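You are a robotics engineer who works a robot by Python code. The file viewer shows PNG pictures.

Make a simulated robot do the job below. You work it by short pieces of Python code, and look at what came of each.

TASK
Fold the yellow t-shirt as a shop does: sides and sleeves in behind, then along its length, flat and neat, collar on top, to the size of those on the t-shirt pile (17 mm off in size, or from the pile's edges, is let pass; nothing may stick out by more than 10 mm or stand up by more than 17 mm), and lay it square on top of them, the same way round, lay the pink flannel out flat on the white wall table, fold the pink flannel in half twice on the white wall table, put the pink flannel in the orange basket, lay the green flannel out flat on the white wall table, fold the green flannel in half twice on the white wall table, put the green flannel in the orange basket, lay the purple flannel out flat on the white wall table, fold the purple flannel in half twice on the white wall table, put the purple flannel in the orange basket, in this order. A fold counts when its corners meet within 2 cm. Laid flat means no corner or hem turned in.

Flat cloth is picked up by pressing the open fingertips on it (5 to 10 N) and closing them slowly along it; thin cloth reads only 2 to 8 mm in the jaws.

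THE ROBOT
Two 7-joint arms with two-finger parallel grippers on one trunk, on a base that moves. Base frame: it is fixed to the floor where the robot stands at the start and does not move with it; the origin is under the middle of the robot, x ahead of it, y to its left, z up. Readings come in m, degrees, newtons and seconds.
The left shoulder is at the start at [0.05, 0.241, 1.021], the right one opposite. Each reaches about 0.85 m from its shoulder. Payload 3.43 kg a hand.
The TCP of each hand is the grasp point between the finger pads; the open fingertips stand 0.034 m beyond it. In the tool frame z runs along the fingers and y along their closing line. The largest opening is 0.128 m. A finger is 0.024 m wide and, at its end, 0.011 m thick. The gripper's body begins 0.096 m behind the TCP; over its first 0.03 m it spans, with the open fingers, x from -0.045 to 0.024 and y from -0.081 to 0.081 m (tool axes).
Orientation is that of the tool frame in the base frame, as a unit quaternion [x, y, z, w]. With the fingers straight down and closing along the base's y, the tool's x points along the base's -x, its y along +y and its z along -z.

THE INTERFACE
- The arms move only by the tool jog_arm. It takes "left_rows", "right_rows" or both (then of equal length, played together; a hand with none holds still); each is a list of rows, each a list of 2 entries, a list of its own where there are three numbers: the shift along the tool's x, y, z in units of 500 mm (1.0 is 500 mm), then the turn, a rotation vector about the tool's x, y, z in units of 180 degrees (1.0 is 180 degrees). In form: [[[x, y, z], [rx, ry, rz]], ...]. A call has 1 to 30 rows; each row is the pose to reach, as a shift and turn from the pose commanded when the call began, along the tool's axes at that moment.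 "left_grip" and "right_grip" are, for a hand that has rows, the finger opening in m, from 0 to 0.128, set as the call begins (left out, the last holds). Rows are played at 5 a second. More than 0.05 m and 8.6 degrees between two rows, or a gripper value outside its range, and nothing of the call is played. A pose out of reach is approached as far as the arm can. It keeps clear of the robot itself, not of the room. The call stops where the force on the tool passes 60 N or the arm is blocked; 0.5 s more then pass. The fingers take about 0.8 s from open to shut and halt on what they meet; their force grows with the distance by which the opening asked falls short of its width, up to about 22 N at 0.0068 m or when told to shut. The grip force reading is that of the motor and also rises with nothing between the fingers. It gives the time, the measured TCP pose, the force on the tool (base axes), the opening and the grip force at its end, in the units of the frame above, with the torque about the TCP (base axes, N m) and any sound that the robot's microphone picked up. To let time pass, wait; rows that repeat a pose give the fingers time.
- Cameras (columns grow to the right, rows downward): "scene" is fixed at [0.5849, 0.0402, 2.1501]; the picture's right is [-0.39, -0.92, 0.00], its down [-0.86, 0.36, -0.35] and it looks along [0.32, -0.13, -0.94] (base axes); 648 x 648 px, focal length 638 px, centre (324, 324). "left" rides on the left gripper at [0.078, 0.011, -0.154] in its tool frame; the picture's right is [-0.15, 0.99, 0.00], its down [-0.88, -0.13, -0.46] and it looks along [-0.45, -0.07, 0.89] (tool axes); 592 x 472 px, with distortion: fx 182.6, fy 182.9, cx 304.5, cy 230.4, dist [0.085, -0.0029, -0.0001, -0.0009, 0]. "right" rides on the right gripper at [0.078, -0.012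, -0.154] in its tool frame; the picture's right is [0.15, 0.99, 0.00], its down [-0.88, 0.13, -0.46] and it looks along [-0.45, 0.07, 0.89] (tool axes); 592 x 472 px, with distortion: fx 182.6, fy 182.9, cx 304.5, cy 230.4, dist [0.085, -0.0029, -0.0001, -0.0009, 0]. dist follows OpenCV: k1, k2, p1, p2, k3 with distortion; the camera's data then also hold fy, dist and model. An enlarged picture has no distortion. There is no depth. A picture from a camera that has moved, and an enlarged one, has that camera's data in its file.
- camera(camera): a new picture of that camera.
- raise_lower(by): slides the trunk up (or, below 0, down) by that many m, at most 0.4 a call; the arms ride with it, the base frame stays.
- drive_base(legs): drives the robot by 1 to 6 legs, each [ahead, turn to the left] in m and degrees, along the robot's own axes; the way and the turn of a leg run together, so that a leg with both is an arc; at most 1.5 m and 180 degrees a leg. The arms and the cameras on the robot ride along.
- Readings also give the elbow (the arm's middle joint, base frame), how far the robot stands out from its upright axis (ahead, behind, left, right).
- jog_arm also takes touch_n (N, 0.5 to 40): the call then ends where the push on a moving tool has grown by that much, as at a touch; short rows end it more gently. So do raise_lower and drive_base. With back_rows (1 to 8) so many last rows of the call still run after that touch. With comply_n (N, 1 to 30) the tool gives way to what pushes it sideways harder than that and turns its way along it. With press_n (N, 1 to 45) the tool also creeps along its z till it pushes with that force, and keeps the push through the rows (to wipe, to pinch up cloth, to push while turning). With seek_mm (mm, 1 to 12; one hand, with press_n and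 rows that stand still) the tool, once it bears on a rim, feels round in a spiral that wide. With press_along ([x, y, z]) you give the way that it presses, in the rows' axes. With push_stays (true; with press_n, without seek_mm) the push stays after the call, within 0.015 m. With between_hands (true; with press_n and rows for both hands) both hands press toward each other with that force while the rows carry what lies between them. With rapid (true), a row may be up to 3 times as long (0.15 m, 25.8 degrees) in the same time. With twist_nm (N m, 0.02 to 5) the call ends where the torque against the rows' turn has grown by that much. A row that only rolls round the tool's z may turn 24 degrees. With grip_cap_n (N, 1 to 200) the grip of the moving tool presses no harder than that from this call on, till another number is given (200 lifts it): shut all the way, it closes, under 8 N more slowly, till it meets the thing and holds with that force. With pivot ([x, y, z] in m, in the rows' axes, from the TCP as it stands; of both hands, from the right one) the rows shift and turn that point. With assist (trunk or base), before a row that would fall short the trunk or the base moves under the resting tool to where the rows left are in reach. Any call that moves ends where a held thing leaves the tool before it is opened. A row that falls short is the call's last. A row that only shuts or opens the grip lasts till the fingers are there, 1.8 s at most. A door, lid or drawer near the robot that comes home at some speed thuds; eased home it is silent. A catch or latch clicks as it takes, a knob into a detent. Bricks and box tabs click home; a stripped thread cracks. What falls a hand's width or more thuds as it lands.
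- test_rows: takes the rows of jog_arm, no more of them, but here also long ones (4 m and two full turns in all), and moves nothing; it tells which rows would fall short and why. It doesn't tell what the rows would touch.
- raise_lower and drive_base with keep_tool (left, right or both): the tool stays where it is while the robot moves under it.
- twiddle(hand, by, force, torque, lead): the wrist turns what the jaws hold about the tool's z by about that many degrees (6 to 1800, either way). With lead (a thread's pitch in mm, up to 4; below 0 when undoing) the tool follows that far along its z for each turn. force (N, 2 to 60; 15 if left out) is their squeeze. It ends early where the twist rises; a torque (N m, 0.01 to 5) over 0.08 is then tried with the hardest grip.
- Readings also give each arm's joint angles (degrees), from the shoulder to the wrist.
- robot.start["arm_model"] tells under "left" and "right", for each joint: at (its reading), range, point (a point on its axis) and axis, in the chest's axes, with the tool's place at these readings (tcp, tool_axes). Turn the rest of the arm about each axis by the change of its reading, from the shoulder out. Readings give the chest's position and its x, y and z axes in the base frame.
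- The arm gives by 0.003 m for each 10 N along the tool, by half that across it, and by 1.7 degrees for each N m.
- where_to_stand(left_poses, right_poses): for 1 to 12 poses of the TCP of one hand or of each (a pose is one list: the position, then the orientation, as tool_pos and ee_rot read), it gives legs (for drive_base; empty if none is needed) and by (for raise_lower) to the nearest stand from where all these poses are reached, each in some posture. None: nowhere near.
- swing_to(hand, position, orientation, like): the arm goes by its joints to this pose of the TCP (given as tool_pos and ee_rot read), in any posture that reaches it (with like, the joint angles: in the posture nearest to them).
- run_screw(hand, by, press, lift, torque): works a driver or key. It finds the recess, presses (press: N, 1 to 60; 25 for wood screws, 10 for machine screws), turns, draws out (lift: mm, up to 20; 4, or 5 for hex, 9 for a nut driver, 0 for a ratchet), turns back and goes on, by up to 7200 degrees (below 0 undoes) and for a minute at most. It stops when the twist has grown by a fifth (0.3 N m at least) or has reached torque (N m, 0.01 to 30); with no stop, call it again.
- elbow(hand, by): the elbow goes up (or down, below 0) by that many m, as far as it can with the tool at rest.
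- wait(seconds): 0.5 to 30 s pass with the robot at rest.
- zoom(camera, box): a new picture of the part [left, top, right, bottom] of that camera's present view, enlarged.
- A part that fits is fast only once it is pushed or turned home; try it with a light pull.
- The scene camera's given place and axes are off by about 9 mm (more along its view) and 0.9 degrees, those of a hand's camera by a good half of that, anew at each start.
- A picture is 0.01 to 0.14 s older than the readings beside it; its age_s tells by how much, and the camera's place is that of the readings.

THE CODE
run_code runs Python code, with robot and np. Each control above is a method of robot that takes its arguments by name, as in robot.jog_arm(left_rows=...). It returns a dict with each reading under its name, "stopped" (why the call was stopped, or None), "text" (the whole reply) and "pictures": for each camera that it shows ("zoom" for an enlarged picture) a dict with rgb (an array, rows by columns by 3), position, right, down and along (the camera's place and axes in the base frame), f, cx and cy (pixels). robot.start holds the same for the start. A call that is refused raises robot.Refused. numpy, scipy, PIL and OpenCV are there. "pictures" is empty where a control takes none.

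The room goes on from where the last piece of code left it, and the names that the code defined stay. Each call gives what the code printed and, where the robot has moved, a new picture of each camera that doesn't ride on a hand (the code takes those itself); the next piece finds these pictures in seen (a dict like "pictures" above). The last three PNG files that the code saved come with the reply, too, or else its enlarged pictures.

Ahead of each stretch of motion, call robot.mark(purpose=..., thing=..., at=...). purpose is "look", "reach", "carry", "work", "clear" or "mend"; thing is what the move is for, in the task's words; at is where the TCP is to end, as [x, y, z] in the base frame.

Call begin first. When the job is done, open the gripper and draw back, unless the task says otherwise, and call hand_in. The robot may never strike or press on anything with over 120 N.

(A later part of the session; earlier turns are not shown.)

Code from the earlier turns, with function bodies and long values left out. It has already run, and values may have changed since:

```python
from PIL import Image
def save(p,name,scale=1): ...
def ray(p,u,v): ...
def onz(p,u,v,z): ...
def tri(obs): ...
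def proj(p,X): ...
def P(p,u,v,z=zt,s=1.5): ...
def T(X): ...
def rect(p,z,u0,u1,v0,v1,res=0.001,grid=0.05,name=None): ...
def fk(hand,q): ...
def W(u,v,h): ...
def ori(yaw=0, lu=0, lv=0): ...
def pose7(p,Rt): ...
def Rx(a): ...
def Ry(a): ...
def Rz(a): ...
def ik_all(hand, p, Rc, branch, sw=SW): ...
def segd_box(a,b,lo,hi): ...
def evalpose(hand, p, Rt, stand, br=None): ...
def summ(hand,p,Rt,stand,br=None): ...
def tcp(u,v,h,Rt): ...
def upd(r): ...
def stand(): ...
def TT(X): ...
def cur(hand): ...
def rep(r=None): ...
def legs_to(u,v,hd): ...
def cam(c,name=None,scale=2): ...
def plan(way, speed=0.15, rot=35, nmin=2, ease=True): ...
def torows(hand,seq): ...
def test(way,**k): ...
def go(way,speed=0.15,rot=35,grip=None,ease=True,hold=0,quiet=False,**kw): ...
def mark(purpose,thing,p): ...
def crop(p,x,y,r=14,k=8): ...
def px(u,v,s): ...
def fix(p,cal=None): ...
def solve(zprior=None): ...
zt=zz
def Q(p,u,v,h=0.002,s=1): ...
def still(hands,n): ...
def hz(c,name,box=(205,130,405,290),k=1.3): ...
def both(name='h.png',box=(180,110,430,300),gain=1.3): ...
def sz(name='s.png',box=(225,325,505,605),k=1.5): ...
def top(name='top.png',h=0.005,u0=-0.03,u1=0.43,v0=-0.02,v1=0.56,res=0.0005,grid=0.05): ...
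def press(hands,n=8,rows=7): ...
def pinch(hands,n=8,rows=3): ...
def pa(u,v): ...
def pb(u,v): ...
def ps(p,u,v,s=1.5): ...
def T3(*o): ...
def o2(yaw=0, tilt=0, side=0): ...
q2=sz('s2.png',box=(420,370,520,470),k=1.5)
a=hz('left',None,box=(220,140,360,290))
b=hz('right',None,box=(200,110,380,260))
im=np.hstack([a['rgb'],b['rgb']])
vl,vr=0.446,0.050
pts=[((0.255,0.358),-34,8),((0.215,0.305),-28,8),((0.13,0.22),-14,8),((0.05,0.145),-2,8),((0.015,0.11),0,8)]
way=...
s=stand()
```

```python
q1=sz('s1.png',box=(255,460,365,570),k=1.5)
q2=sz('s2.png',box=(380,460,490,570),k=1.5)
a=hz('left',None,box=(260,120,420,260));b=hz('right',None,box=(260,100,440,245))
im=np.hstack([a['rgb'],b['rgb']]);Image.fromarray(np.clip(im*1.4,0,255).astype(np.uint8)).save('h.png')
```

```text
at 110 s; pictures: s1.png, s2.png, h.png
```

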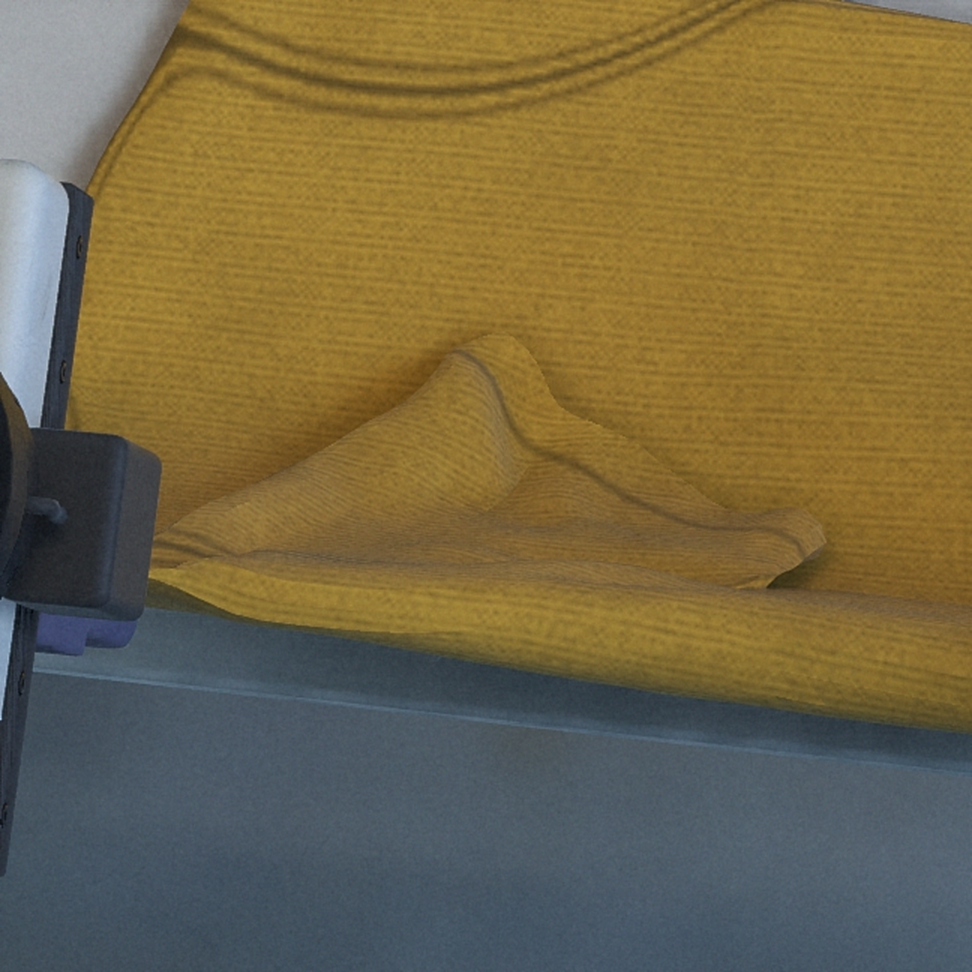

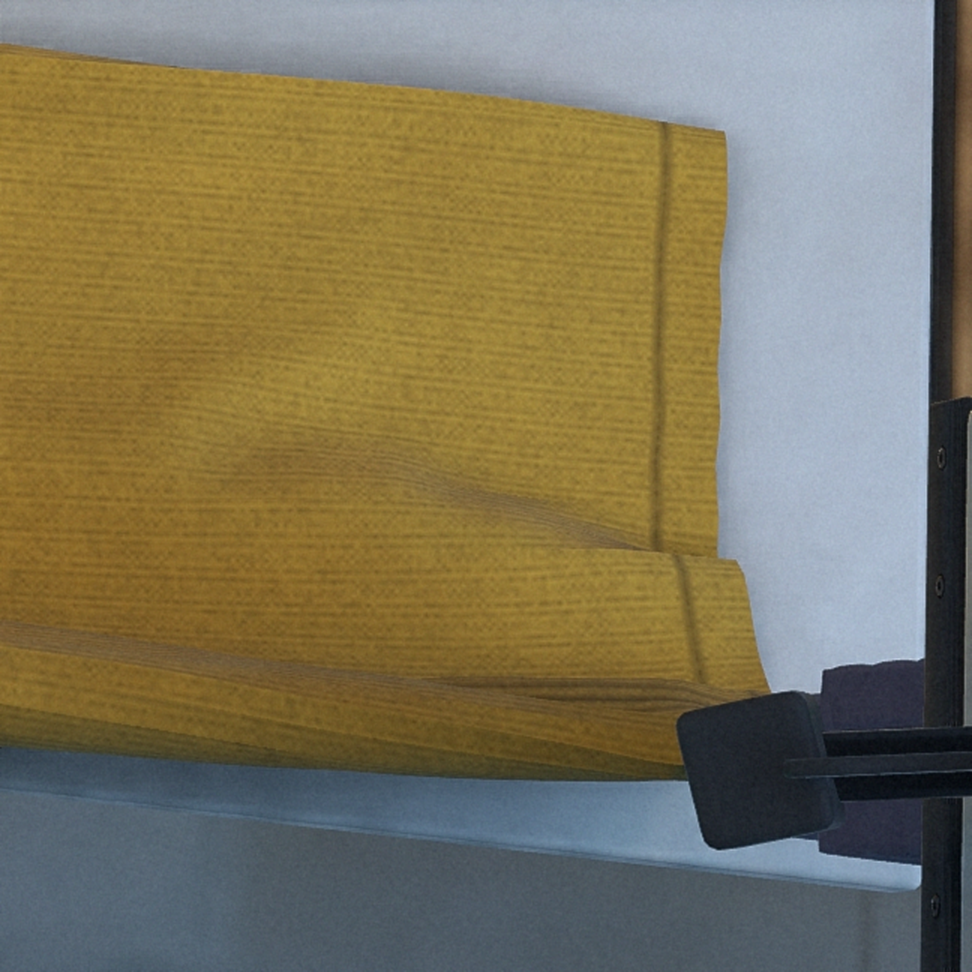

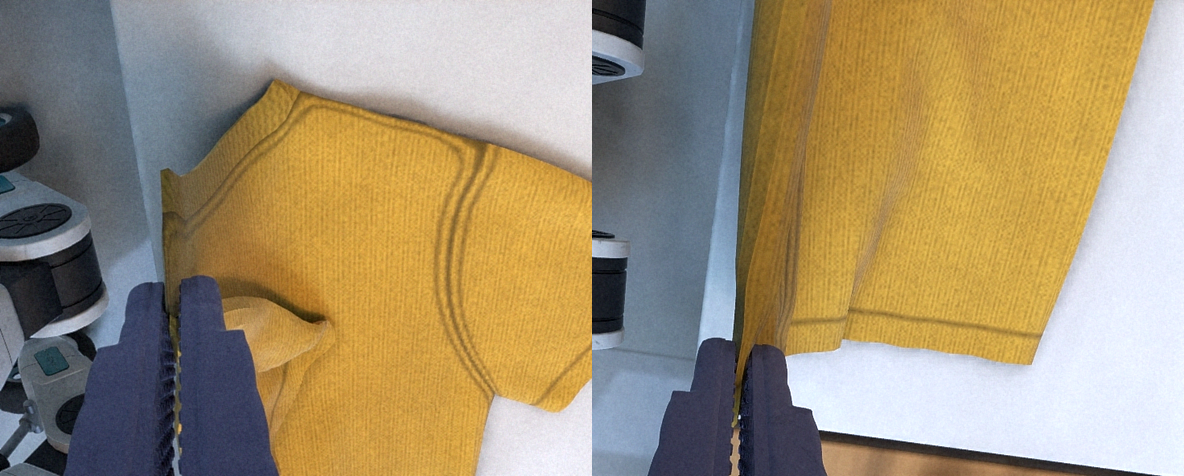

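```python
mark('work','yellow t-shirt',(0.222,0.446,0.03))
vl,vr=0.447,0.049
pts=[((0.05,0.142),-2,8),((0.088,0.158),-4,8),((0.122,0.13),-2,9),((0.16,0.09),0,10),((0.195,0.056),0,12),((0.222,0.03),0,14)]
way={'left':[((u,vl,h),ori(-90,lu,lv)) for (u,h),lu,lv in pts],'right':[((u,vr,h),ori(-90,lu,-lv)) for (u,h),lu,lv in pts]}
if test(way):
    go(way,speed=0.06)
    a,b=both('h.png',box=(130,60,440,300));tp,_=top()
```

```text
12 rows; every row is in reach
stopped: None t 116.0 {"left joints allow a turn about the tool's z of": [100.0, -230.0], "right joints allow a turn about the tool's z of": [200.0, -130.0], 'stops so far': 1}
stand [-0.269  0.132  0.4    1.143] out [0.56, 0.28, 0.56, 0.46]
left tip [0.2225 0.4456 0.0305] z [-0.   -0.25 -0.97] x [ 0.    0.97 -0.25] gap 0.004 gf 22.1 F [2.2 1.6 3.6] el [-0.05  0.63  0.33] q [ 71  58 -80  86  94 -77 -66]
right tip [0.2213 0.0499 0.0288] z [-0.01  0.24 -0.97] x [-0.    0.97  0.24] gap 0.0038 gf 22.2 F [-0.8  1.9  0.9] el [ 0.05 -0.26  0.33] q [ 79  33 -92  91 -91  71 -33]
at 116 s; pictures: scene, h.png, top.png
```

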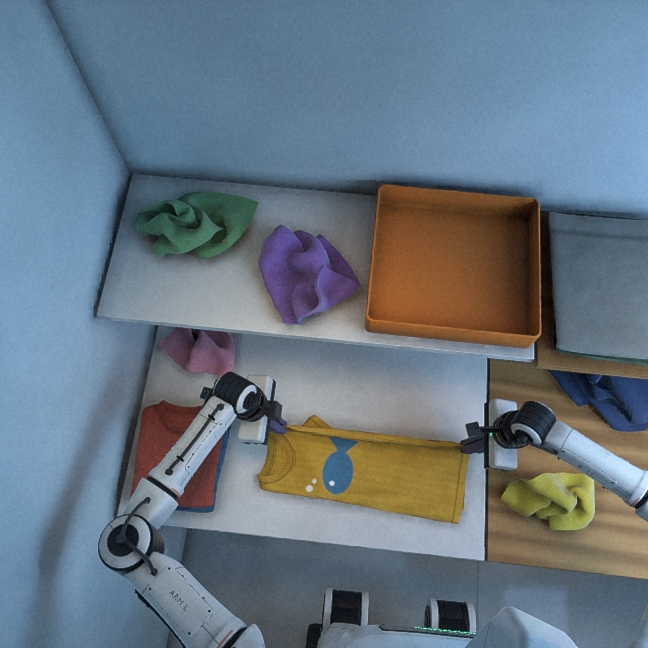

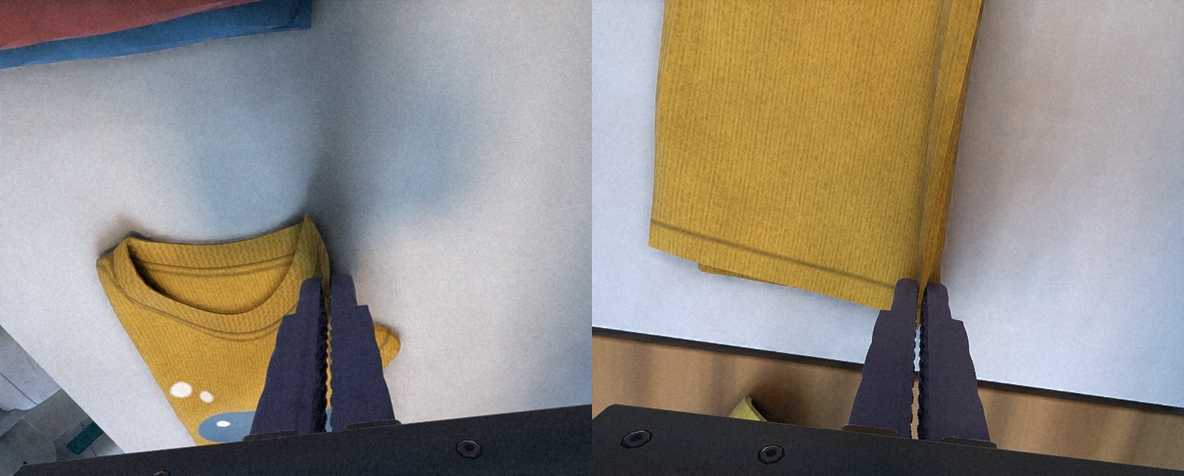

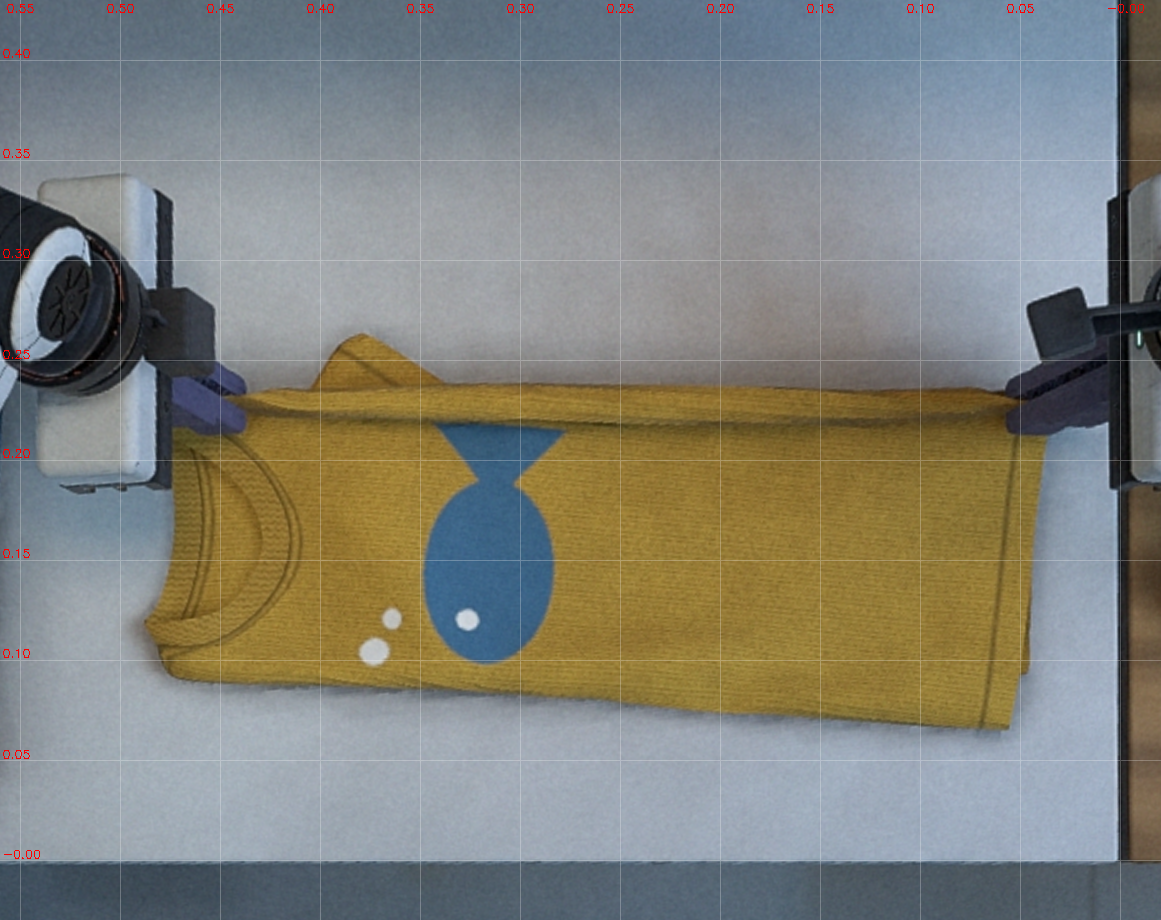

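```python
s=stand()
for du in (0,-0.06,-0.11):
  print(du)
  for (u,h),lu in (((0.0,0.355),-25),((0.0,0.355),-12),((-0.005,0.25),-10),((0.0,0.15),0)):
    for hd,v,lv in(('left',0.44,8),('right',0.042,-8)):
        Rm=ori(-90,lu,lv);print('  ',hd,u,h,lu,summ(hd,tcp(u,v,h,Rm),Rm,(s[0]+du,)+s[1:]))
sz('s2.png',box=(390,430,490,530),k=1.5);
```

```text
0
   left 0.0 0.355 -25 sw 48..51 q@51 [  60   89    4  137  125 -109  -34] el [-0.21  0.68  0.4 ] wall(min sw) 0.03 wall 0.03 shelf 0.45
   right 0.0 0.355 -25 sw 90..141 q@90 [111  27 -48 137 -65 112  25] el [ 0.04 -0.23  0.5 ] wall(min sw) 0.94 wall 0.94 shelf 0.26
   left 0.0 0.355 -12 sw 63..66 q@63 [ 134   82  -79  128  128 -112  -33] el [-0.18  0.68  0.43] wall(min sw) 0.03 wall 0.03 shelf 0.41
   right 0.0 0.355 -12 sw 81..138 q@81 [108  29 -50 128 -60 111  18] el [ 0.05 -0.24  0.48] wall(min sw) 0.95 wall 0.95 shelf 0.25
   left -0.005 0.25 -10 limit [  17.   78.   25.  142.  114. -112.  -33.]
   right -0.005 0.25 -10 sw 72..147 q@72 [ 87  28 -52 142 -75 111  23] el [ 0.06 -0.24  0.38] wall(min sw) 0.95 wall 0.95 shelf 0.20
   left 0.0 0.15 0 sw 63..84 q@63 [   6   68   11  140   95 -112  -39] el [-0.19  0.66  0.28] wall(min sw) 0.05 wall 0.05 shelf 0.27
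   right 0.0 0.15 0 sw 59..150 q@59 [ 61  31 -55 140 -94 113  10] el [ 0.03 -0.25  0.26] wall(min sw) 0.96 wall 0.96 shelf 0.24
-0.06
   left 0.0 0.355 -25 sw 54..66 q@59 [  98   82  -45  131  114 -107  -37] el [-0.23  0.68  0.41] wall(min sw) 0.03 wall 0.03 shelf 0.45
   right 0.0 0.355 -25 sw 81..138 q@81 [105  30 -52 131 -75 113  12] el [-0.01 -0.25  0.47] wall(min sw) 0.96 wall 0.96 shelf 0.30
   left 0.0 0.355 -12 sw 66..81 q@66 [ 113   75  -64  120  118 -113  -36] el [-0.2   0.67  0.43] wall(min sw) 0.04 wall 0.04 shelf 0.41
   right 0.0 0.355 -12 sw 78..141 q@78 [105  31 -55 120 -68 111   6] el [-0.02 -0.25  0.47] wall(min sw) 0.96 wall 0.96 shelf 0.30
   left -0.005 0.25 -10 sw 63..84 q@63 [  49   75  -14  133  105 -111  -37] el [-0.21  0.67  0.34] wall(min sw) 0.04 wall 0.04 shelf 0.35
   right -0.005 0.25 -10 sw 69..150 q@69 [ 84  31 -54 132 -83 112   9] el [-0.   -0.25  0.37] wall(min sw) 0.96 wall 0.96 shelf 0.27
   left 0.0 0.15 0 sw 63..96 q@63 [  30   66  -13  129   90 -111  -42] el [-0.2   0.66  0.28] wall(min sw) 0.05 wall 0.05 shelf 0.27
   right 0.0 0.15 0 sw 59..150 q@59 [ 63  32 -54 129 -97 112  -2] el [-0.03 -0.26  0.27] wall(min sw) 0.97 wall 0.97 shelf 0.27
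-0.11
   left 0.0 0.355 -25 sw 57..81 q@59 [  90   74  -40  124  105 -108  -39] el [-0.24  0.67  0.4 ] wall(min sw) 0.04 wall 0.04 shelf 0.45
   right 0.0 0.355 -25 sw 78..141 q@78 [103  32 -55 124 -83 111   1] el [-0.06 -0.26  0.46] wall(min sw) 0.97 wall 0.97 shelf 0.35
   left 0.0 0.355 -12 sw 69..96 q@69 [ 111   69  -67  112  112 -111  -41] el [-0.22  0.66  0.44] wall(min sw) 0.05 wall 0.05 shelf 0.41
   right 0.0 0.355 -12 sw 75..147 q@75 [103  31 -57 112 -75 112  -4] el [-0.06 -0.25  0.46] wall(min sw) 0.96 wall 0.96 shelf 0.34
   left -0.005 0.25 -10 sw 63..96 q@63 [  62   69  -30  123   98 -111  -40] el [-0.22  0.66  0.34] wall(min sw) 0.05 wall 0.05 shelf 0.35
   right -0.005 0.25 -10 sw 66..150 q@66 [ 81  31 -53 123 -89 113  -2] el [-0.05 -0.25  0.36] wall(min sw) 0.96 wall 0.96 shelf 0.32
   left 0.0 0.15 0 sw 63..108 q@63 [  44   62  -28  118   87 -111  -45] el [-0.21  0.64  0.29] wall(min sw) 0.07 wall 0.07 shelf 0.27
   right 0.0 0.15 0 sw 59..147 q@59 [ 64  31 -55 118 -99 111 -11] el [-0.07 -0.25  0.28] wall(min sw) 0.96 wall 0.96 shelf 0.27
at 116 s; pictures: s2.png
```

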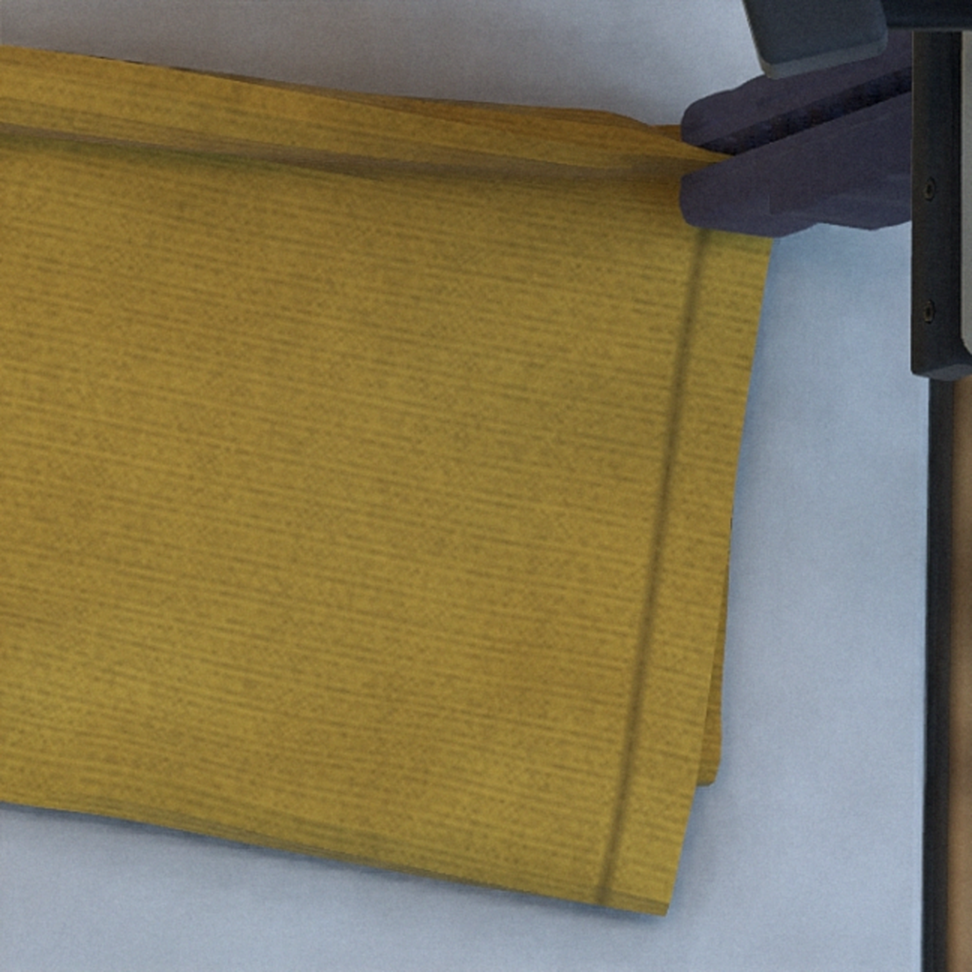

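```python
mark('mend','yellow t-shirt',(0.345,0.44,0.014))
vl,vr=0.442,0.046
up=[((0.16,0.10),0,10),((0.10,0.2),-6,8),((0.05,0.30),-12,8),((0.035,0.365),-16,8)]
dn=[((0.07,0.30),-14,8),((0.13,0.225),-12,8),((0.22,0.13),-12,12),((0.30,0.05),-11,18),((0.345,0.016),-12,20)]
def mk(pts,vl,vr,dr=0,k=1): return {'left':[((u,vl,h),ori(-90,lu,lv)) for (u,h),lu,lv in pts],'right':[((u+dr,vr,h),ori(-90,lu,-lv*k)) for (u,h),lu,lv in pts]}
s=stand()
for h,w in mk(up,vl,vr).items():
    for p,Rm in w[-2:]: print(summ(h,tcp(*p,Rm),Rm,s))
if test(mk(up+dn,vl,vr)):
    r=go(mk(up,vl,vr),speed=0.12)
    if not r['stopped']:
        go(mk(dn,vl,vr,0.008,0.8),speed=0.08)
    a,b=both('h.png',box=(130,60,440,300));tp,_=top()
```

```text
sw 63..78 q@63 [  74   78  -31  129  113 -112  -35] el [-0.15  0.68  0.38] wall(min sw) 0.03 wall 0.03 shelf 0.34
sw 63..72 q@63 [ 124   80  -70  125  122 -111  -35] el [-0.16  0.68  0.43] wall(min sw) 0.03 wall 0.03 shelf 0.40
sw 75..144 q@75 [ 96  31 -54 129 -74 111  11] el [ 0.06 -0.25  0.42] wall(min sw) 0.96 wall 0.96 shelf 0.22
sw 81..138 q@81 [108  29 -53 125 -66 112  12] el [ 0.04 -0.25  0.48] wall(min sw) 0.96 wall 0.96 shelf 0.25
31 rows; every row is in reach
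stopped: None t 120.2 {"left joints allow a turn about the tool's z of": [140.0, -200.0], "right joints allow a turn about the tool's z of": [190.0, -180.0], 'stops so far': 1}
stand [-0.269  0.132  0.4    1.142] out [0.34, 0.28, 0.61, 0.47]
left tip [0.0341 0.4414 0.3643] z [ 0.27 -0.14 -0.95] x [ 0.03  0.99 -0.13] gap 0.004 gf 22.2 F [2.3 1.6 0.6] el [-0.15  0.67  0.42] q [ 109   78  -54  125  121 -114  -33]
right tip [0.0347 0.0469 0.3648] z [ 0.28  0.14 -0.95] x [-0.04  0.99  0.13] gap 0.0038 gf 22.1 F [-0.2  3.6  0.1] el [ 0.01 -0.27  0.53] q [122  36 -67 125 -61 100   7]
stopped: None t 128.7 {"left joints allow a turn about the tool's z of": [80.0, -260.0], "right joints allow a turn about the tool's z of": [220.0, -120.0], 'stops so far': 1}
stand [-0.269  0.132  0.4    1.142] out [0.66, 0.28, 0.51, 0.42]
left tip [0.3449 0.4408 0.016 ] z [ 0.19 -0.34 -0.92] x [ 0.07  0.94 -0.33] gap 0.004 gf 21.9 F [1.5 1.2 2.3] el [-0.    0.58  0.31] q [ 70  44 -76  59  96 -68 -84]
right tip [0.3528 0.0459 0.0166] z [ 0.2   0.27 -0.94] x [-0.06  0.96  0.27] gap 0.0038 gf 22.6 F [-2.   2.2  0.5] el [ 0.07 -0.22  0.32] q [ 77  25 -89  66 -95  62 -50]
at 129 s; pictures: scene, h.png, top.png
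```

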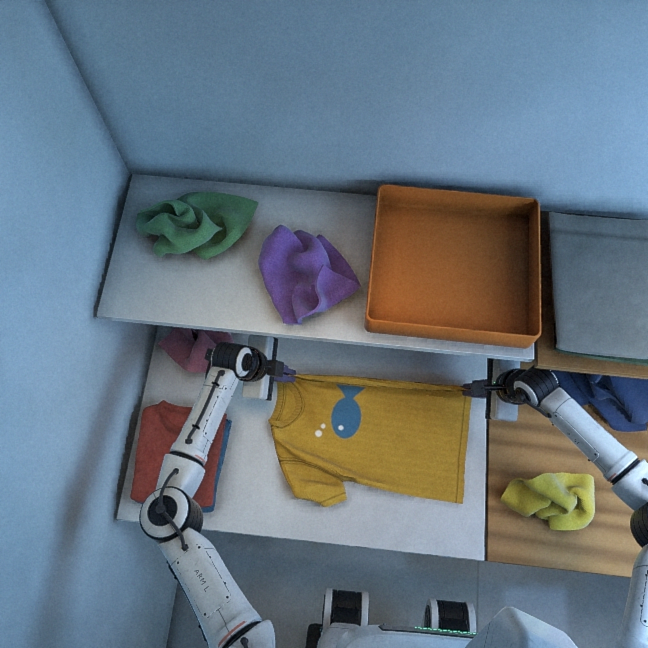

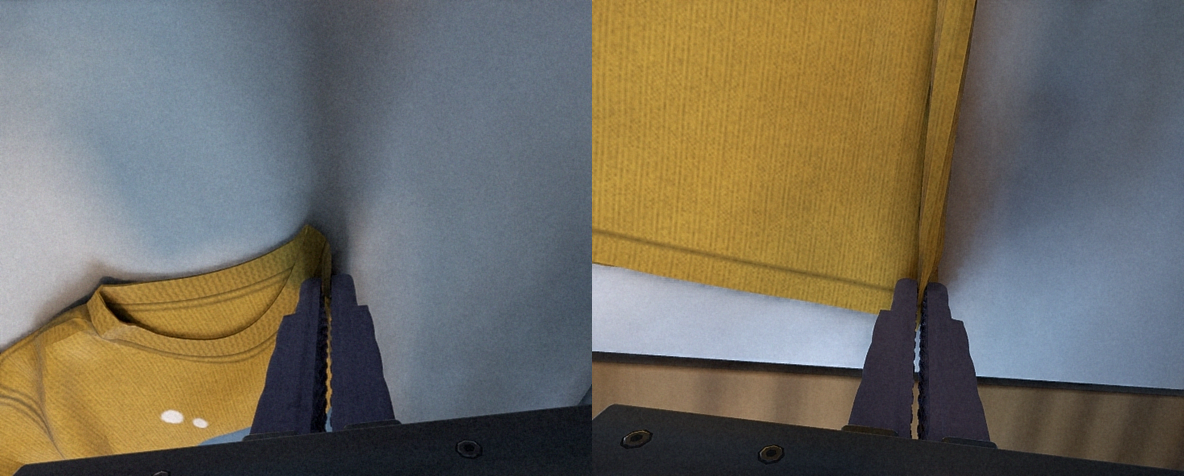

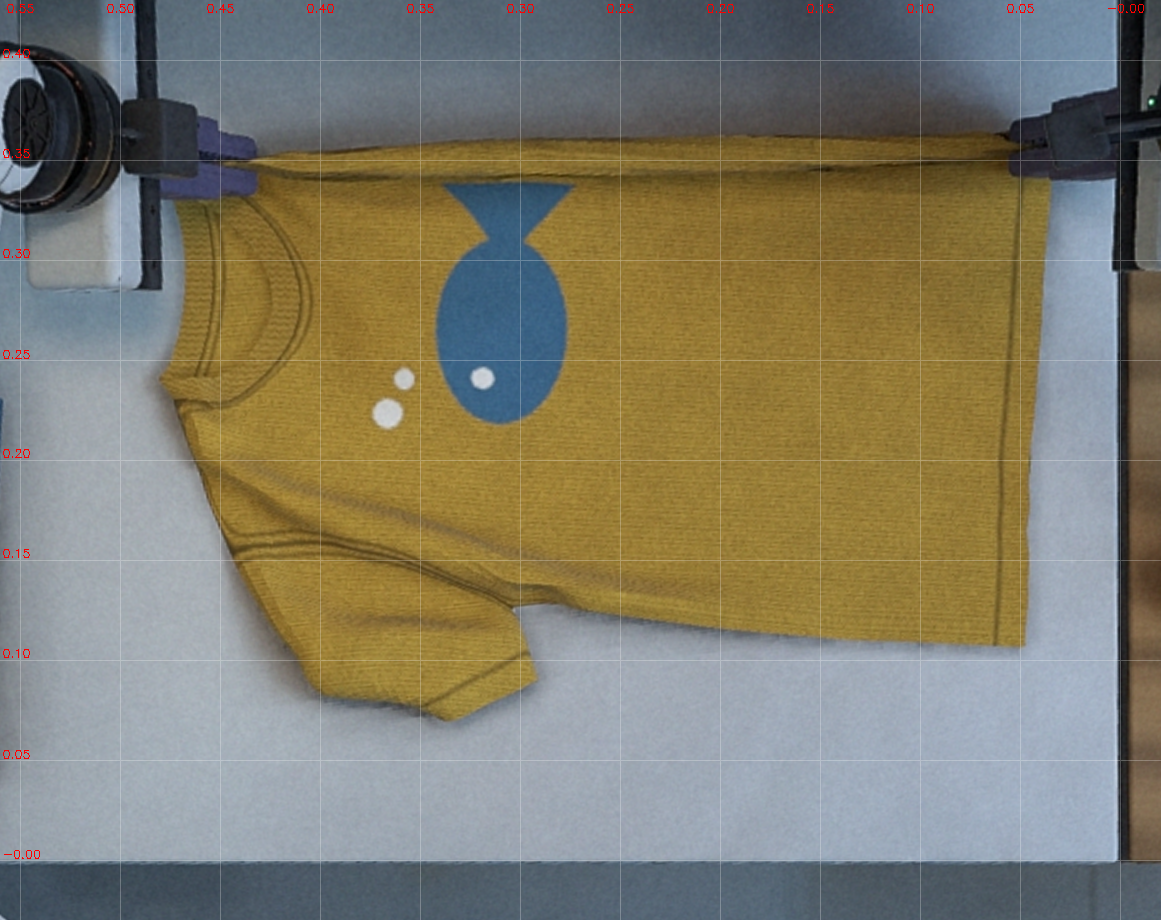

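```python
mark('clear','yellow t-shirt',(0.35,0.445,0.04))
go({'left':[((0.352,0.441,0.019),ori(-90,-12,20))],'right':[((0.360,0.046,0.019),ori(-90,-12,-16))]},speed=0.012,grip={'left':0.04,'right':0.04},quiet=True)
mark('reach','yellow t-shirt',(0.204,0.447,0.005))
go({'left':[((0.345,0.45,0.05),ori(-90,-15,20)),((0.205,0.45,0.055),ori(-90,0,10))],'right':[((0.352,0.04,0.05),ori(-90,-15,-16)),((0.185,0.055,0.055),ori(-90,0,-6))]},speed=[0.08,0.15])
a,b=both('h.png',box=(200,110,420,290));tp,_=top()
rect(fix(a),zt+0.007,0.10,0.36,0.36,0.54,0.00025,grid=0.02,name='a.png');
```

```text
stopped: None t 133.1 {"left joints allow a turn about the tool's z of": [110.0, -230.0], "right joints allow a turn about the tool's z of": [190.0, -150.0], 'stops so far': 1}
stand [-0.269  0.132  0.4    1.142] out [0.54, 0.28, 0.57, 0.44]
left tip [0.2052 0.4503 0.0547] z [ 0.   -0.17 -0.99] x [-0.    0.99 -0.17] gap 0.04 gf 0.1 F [2.8 3.5 1.9] el [-0.06  0.64  0.34] q [ 75  61 -81  94  91 -81 -59]
right tip [0.1849 0.0552 0.055 ] z [-0.    0.11 -0.99] x [0.01 0.99 0.11] gap 0.0398 gf 0.0 F [-0.4  0.9  1.2] el [ 0.06 -0.25  0.36] q [ 85  31 -94  99 -94  78 -20]
at 133 s; pictures: scene, h.png, top.png, a.png
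```

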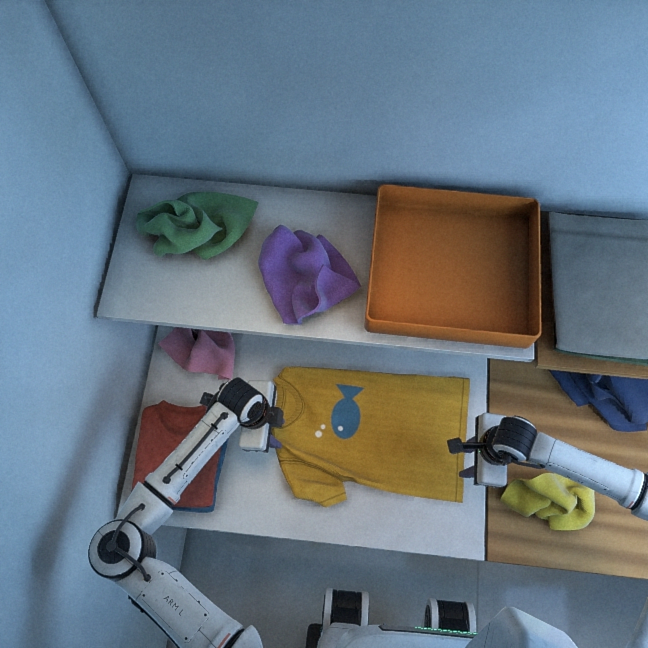

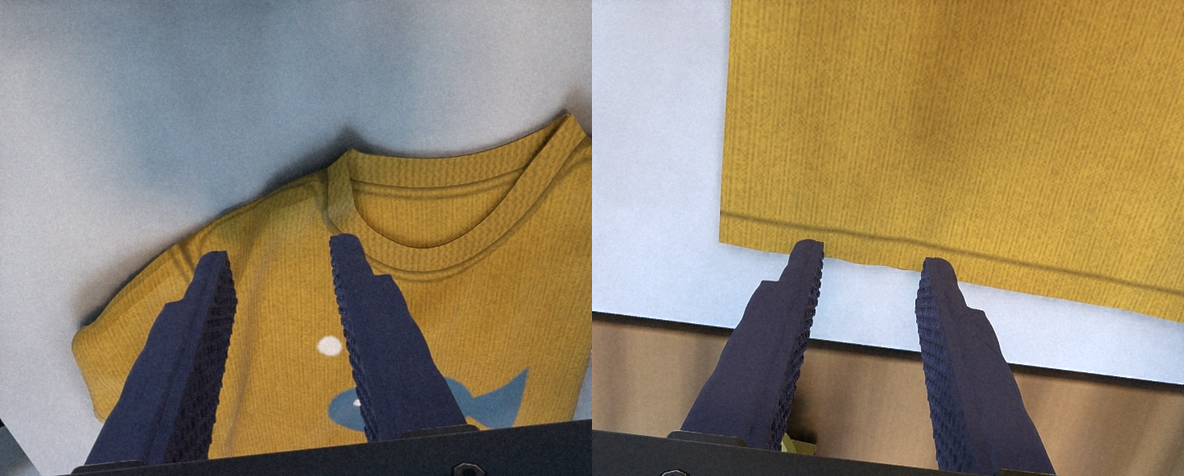

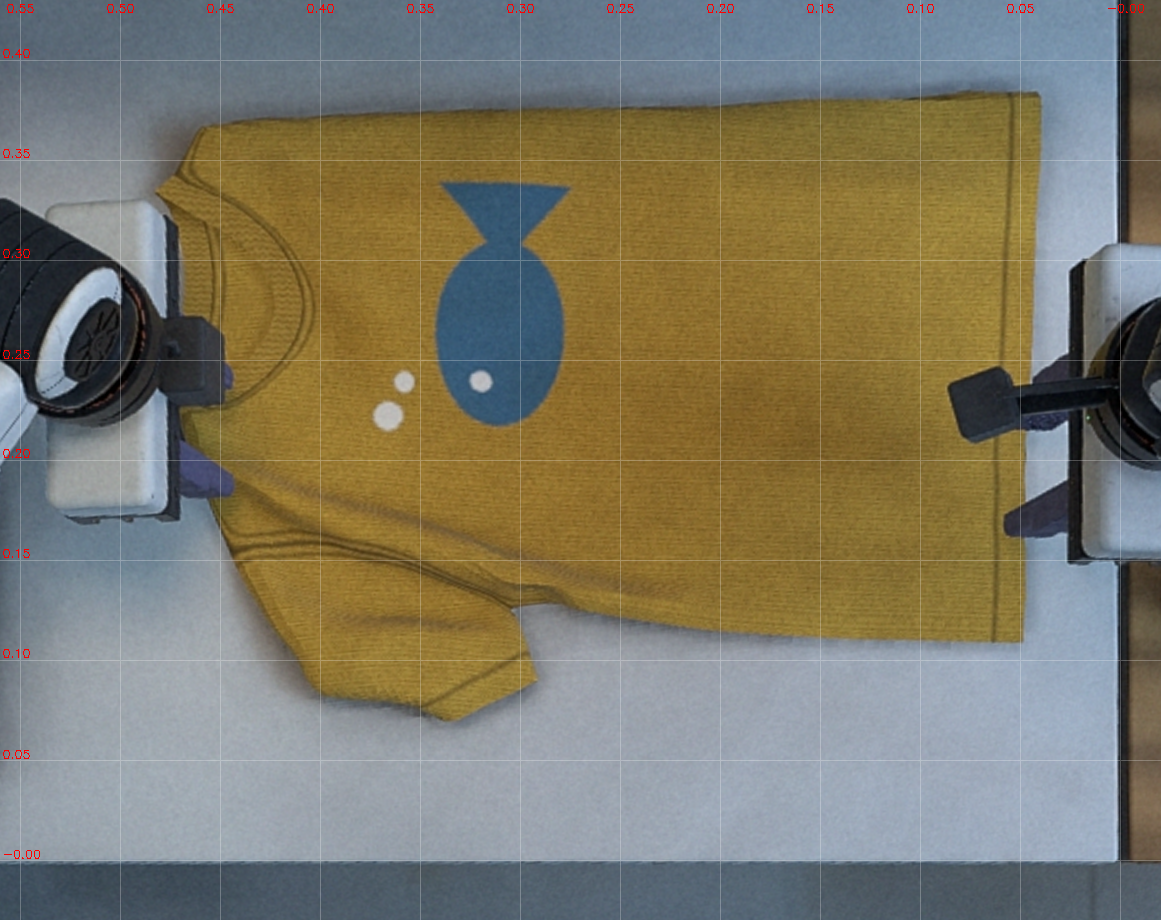

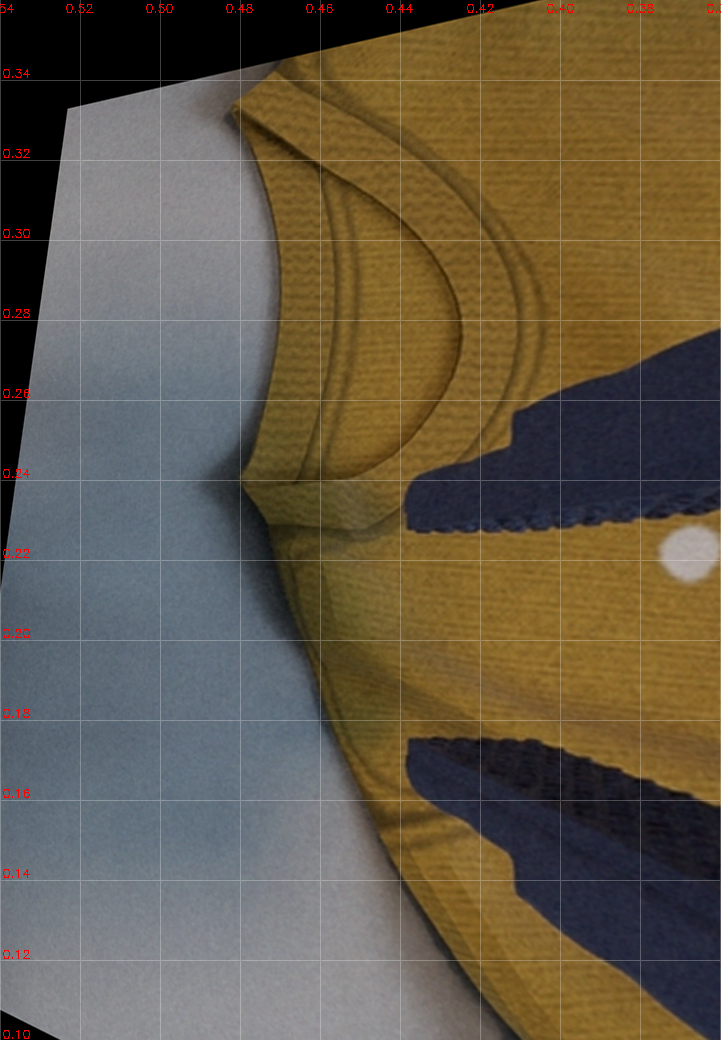

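```python
pl,pr=(0.203,0.449),(0.186,0.063)
go({'left':[(pl+(0.03,),ori(-90)),(pl+(0.007,),ori(-90))],'right':[(pr+(0.03,),ori(-90)),(pr+(0.007,),ori(-90))]},speed=[0.08,0.05],quiet=True)
press(['left','right'],8,7)
pinch(['left']);pinch(['right'])
a,b=both('h.png',box=(200,110,420,290));tp,_=top()
```

```text
stopped: None t 136.4 {'left_mean force': [2.5, 1.82, 6.35], 'right_mean force': [-1.75, 2.32, 7.1], "left joints allow a turn about the tool's z of": [120.0, -220.0], "right joints allow a turn about the tool's z of": [190.0, -150.0], 'stops so far': 1}
stand [-0.269  0.132  0.4    1.142] out [0.54, 0.28, 0.55, 0.41]
left tip [0.2033 0.4483 0.0053] z [-0. -0. -1.] x [ 0.01  1.   -0.  ] gap 0.04 gf 0.0 F [1.  3.  8.2] el [-0.04  0.62  0.33] q [ 72  55 -86  94  79 -80 -52]
right tip [0.1861 0.0635 0.0051] z [ 0.  0. -1.] x [0. 1. 0.] gap 0.0396 gf 0.0 F [-2.2  2.   6.3] el [ 0.08 -0.21  0.34] q [ 81  23 -99  93 -99  78 -18]
stopped: None t 142.0 {'left_mean force': [3.27, 1.42, 7.97], 'right_mean force': [-1.45, 1.81, 5.98], "left joints allow a turn about the tool's z of": [120.0, -220.0], 'stops so far': 1}
stand [-0.269  0.132  0.4    1.142] out [0.54, 0.28, 0.55, 0.41]
left tip [0.2034 0.4479 0.0054] z [ 0. -0. -1.] x [ 0.01  1.   -0.  ] gap 0.0045 gf 5.4 F [2.  2.7 8. ] el [-0.04  0.62  0.33] q [ 72  55 -85  94  79 -80 -52]
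right tip [0.1861 0.0634 0.0051] z [ 0.  0. -1.] x [0. 1. 0.] gap 0.0396 gf 0.0 F [-2.1  1.   5.9] el [ 0.08 -0.21  0.34] q [ 81  23 -99  93 -99  78 -18]
stopped: None t 147.6 {'left_mean force': [1.92, 0.93, 7.49], 'right_mean force': [-0.74, 2.57, 8.13], "right joints allow a turn about the tool's z of": [190.0, -150.0], 'stops so far': 1}
stand [-0.269  0.132  0.4    1.142] out [0.54, 0.28, 0.55, 0.41]
left tip [0.2034 0.448  0.0054] z [ 0. -0. -1.] x [ 0.01  1.   -0.  ] gap 0.0045 gf 6.0 F [1.3 1.8 7.6] el [-0.04  0.62  0.33] q [ 72  55 -85  94  79 -80 -52]
right tip [0.1864 0.0639 0.005 ] z [ 0.  0. -1.] x [0. 1. 0.] gap 0.0043 gf 7.2 F [-1.9  1.9  8.3] el [ 0.08 -0.21  0.34] q [ 81  23 -99  93 -99  78 -18]
at 148 s; pictures: scene, h.png, top.png
```

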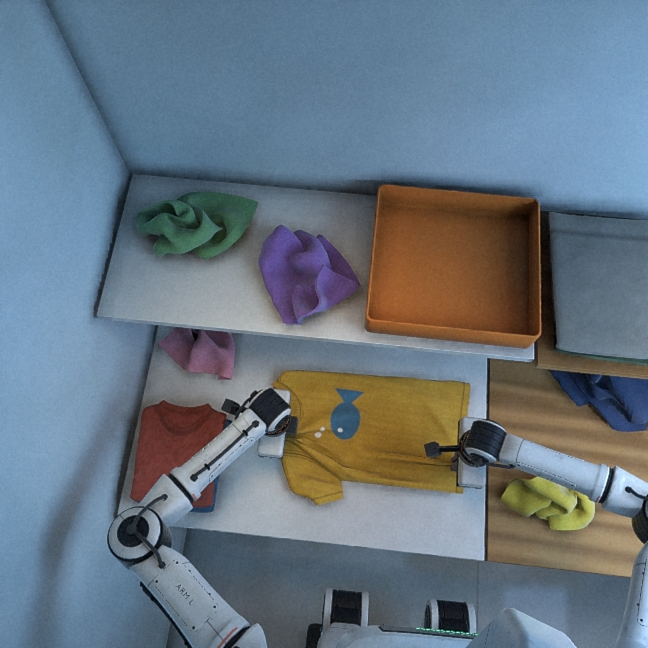

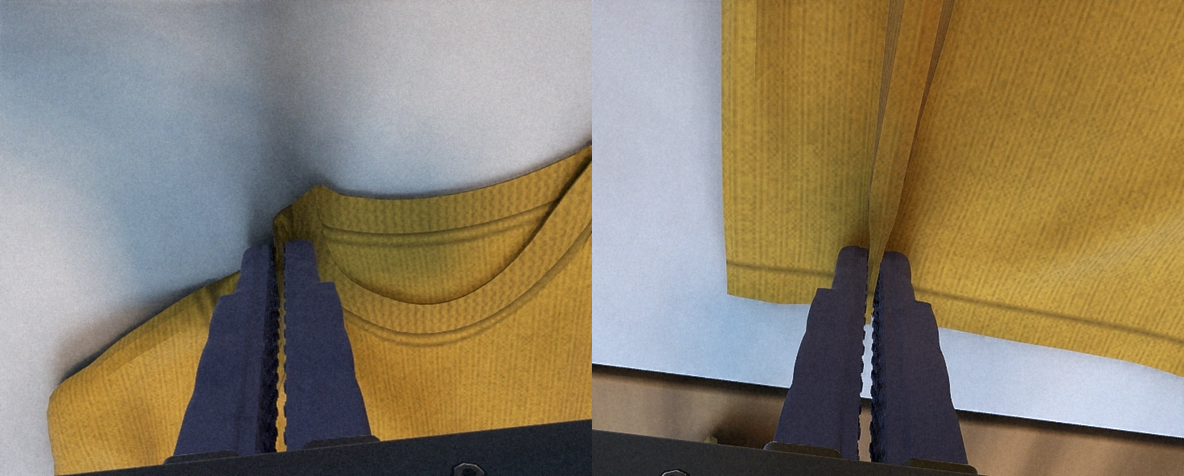

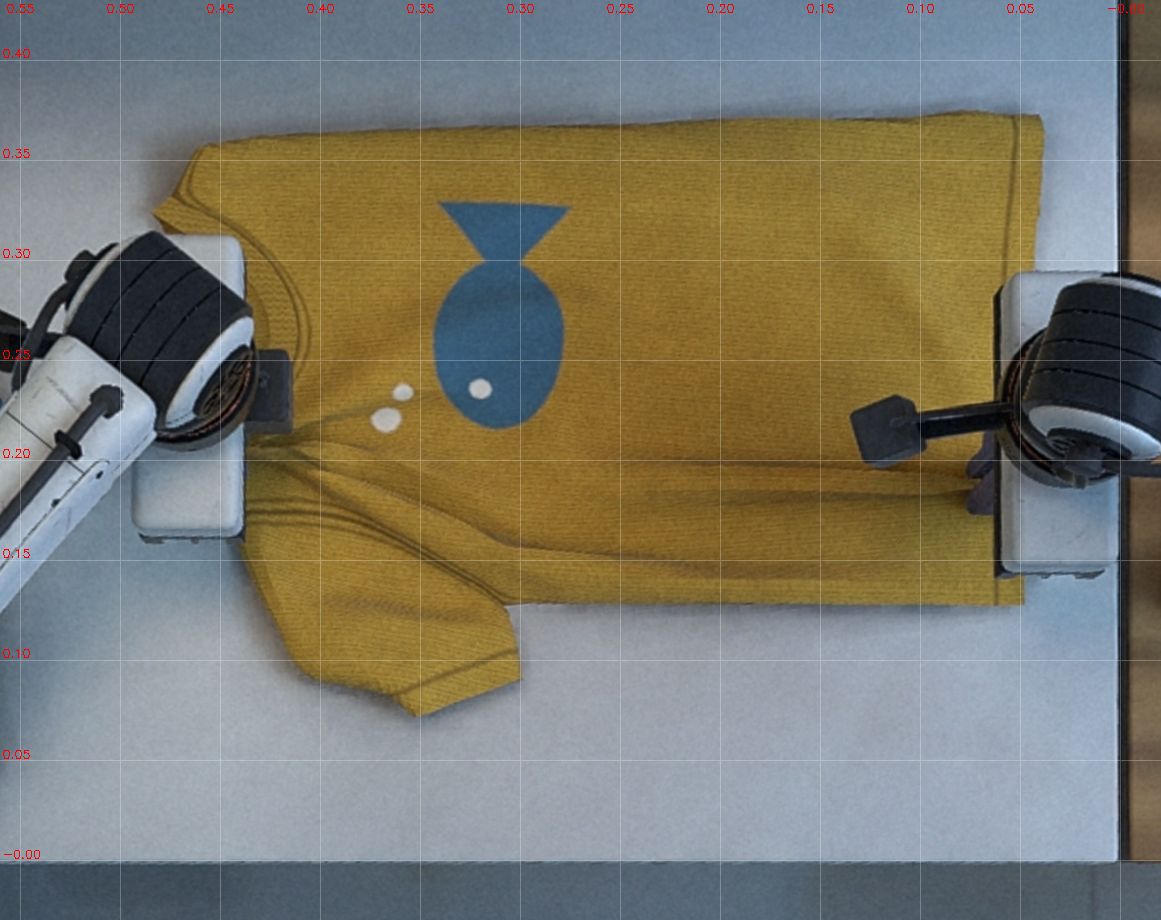

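```python
mark('work','yellow t-shirt',(0.06,0.452,0.365))
vl,vr=0.452,0.055
way={'left':[((0.197,0.451,0.05),ori(-90))],'right':[((0.186,0.059,0.05),ori(-90))]}
w2=mk([((0.14,0.2),-10,5),((0.062,0.365),-20,8)],vl,vr)
for h in way: way[h]+=w2[h]
if test(way):
    r=go(way,speed=[0.06,0.12,0.12])
    if not r['stopped']:
        r=upd(robot.drive_base(legs=[[-0.085,0]]));rep(r)
    a,b=both('h.png',box=(130,60,440,300));sz('s.png',box=(200,420,540,648))
```

```text
16 rows; every row is in reach
stopped: None t 152.2 {"left joints allow a turn about the tool's z of": [130.0, -210.0], "right joints allow a turn about the tool's z of": [190.0, -180.0], 'stops so far': 1}
stand [-0.269  0.132  0.4    1.143] out [0.36, 0.28, 0.61, 0.47]
left tip [0.0633 0.4519 0.3634] z [ 0.33 -0.14 -0.93] x [ 0.04  0.99 -0.13] gap 0.0041 gf 4.5 F [2.  1.9 0.4] el [-0.16  0.68  0.42] q [ 107   79  -54  124  115 -111  -39]
right tip [0.0623 0.0556 0.3613] z [ 0.33  0.13 -0.93] x [-0.05  0.99  0.12] gap 0.0041 gf 7.0 F [-0.8  2.6  0.5] el [ 0.02 -0.26  0.52] q [119  34 -68 124 -68 100   6]
stopped: None t 154.2 {'stops so far': 1}
stand [-0.352  0.128  0.9    1.143] out [0.35, 0.28, 0.61, 0.47]
left tip [-0.0224  0.4518  0.3637] z [ 0.33 -0.14 -0.93] x [ 0.05  0.99 -0.13] gap 0.0041 gf 5.4 F [ 2.   1.6 -0.5] el [-0.24  0.67  0.42] q [ 107   79  -54  124  115 -111  -39]
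right tip [-0.023   0.055   0.3614] z [ 0.34  0.13 -0.93] x [-0.05  0.99  0.13] gap 0.0041 gf 7.4 F [-1.   3.   2.9] el [-0.07 -0.26  0.52] q [119  34 -68 124 -68 100   6]
at 157 s; pictures: scene, h.png, s.png
```

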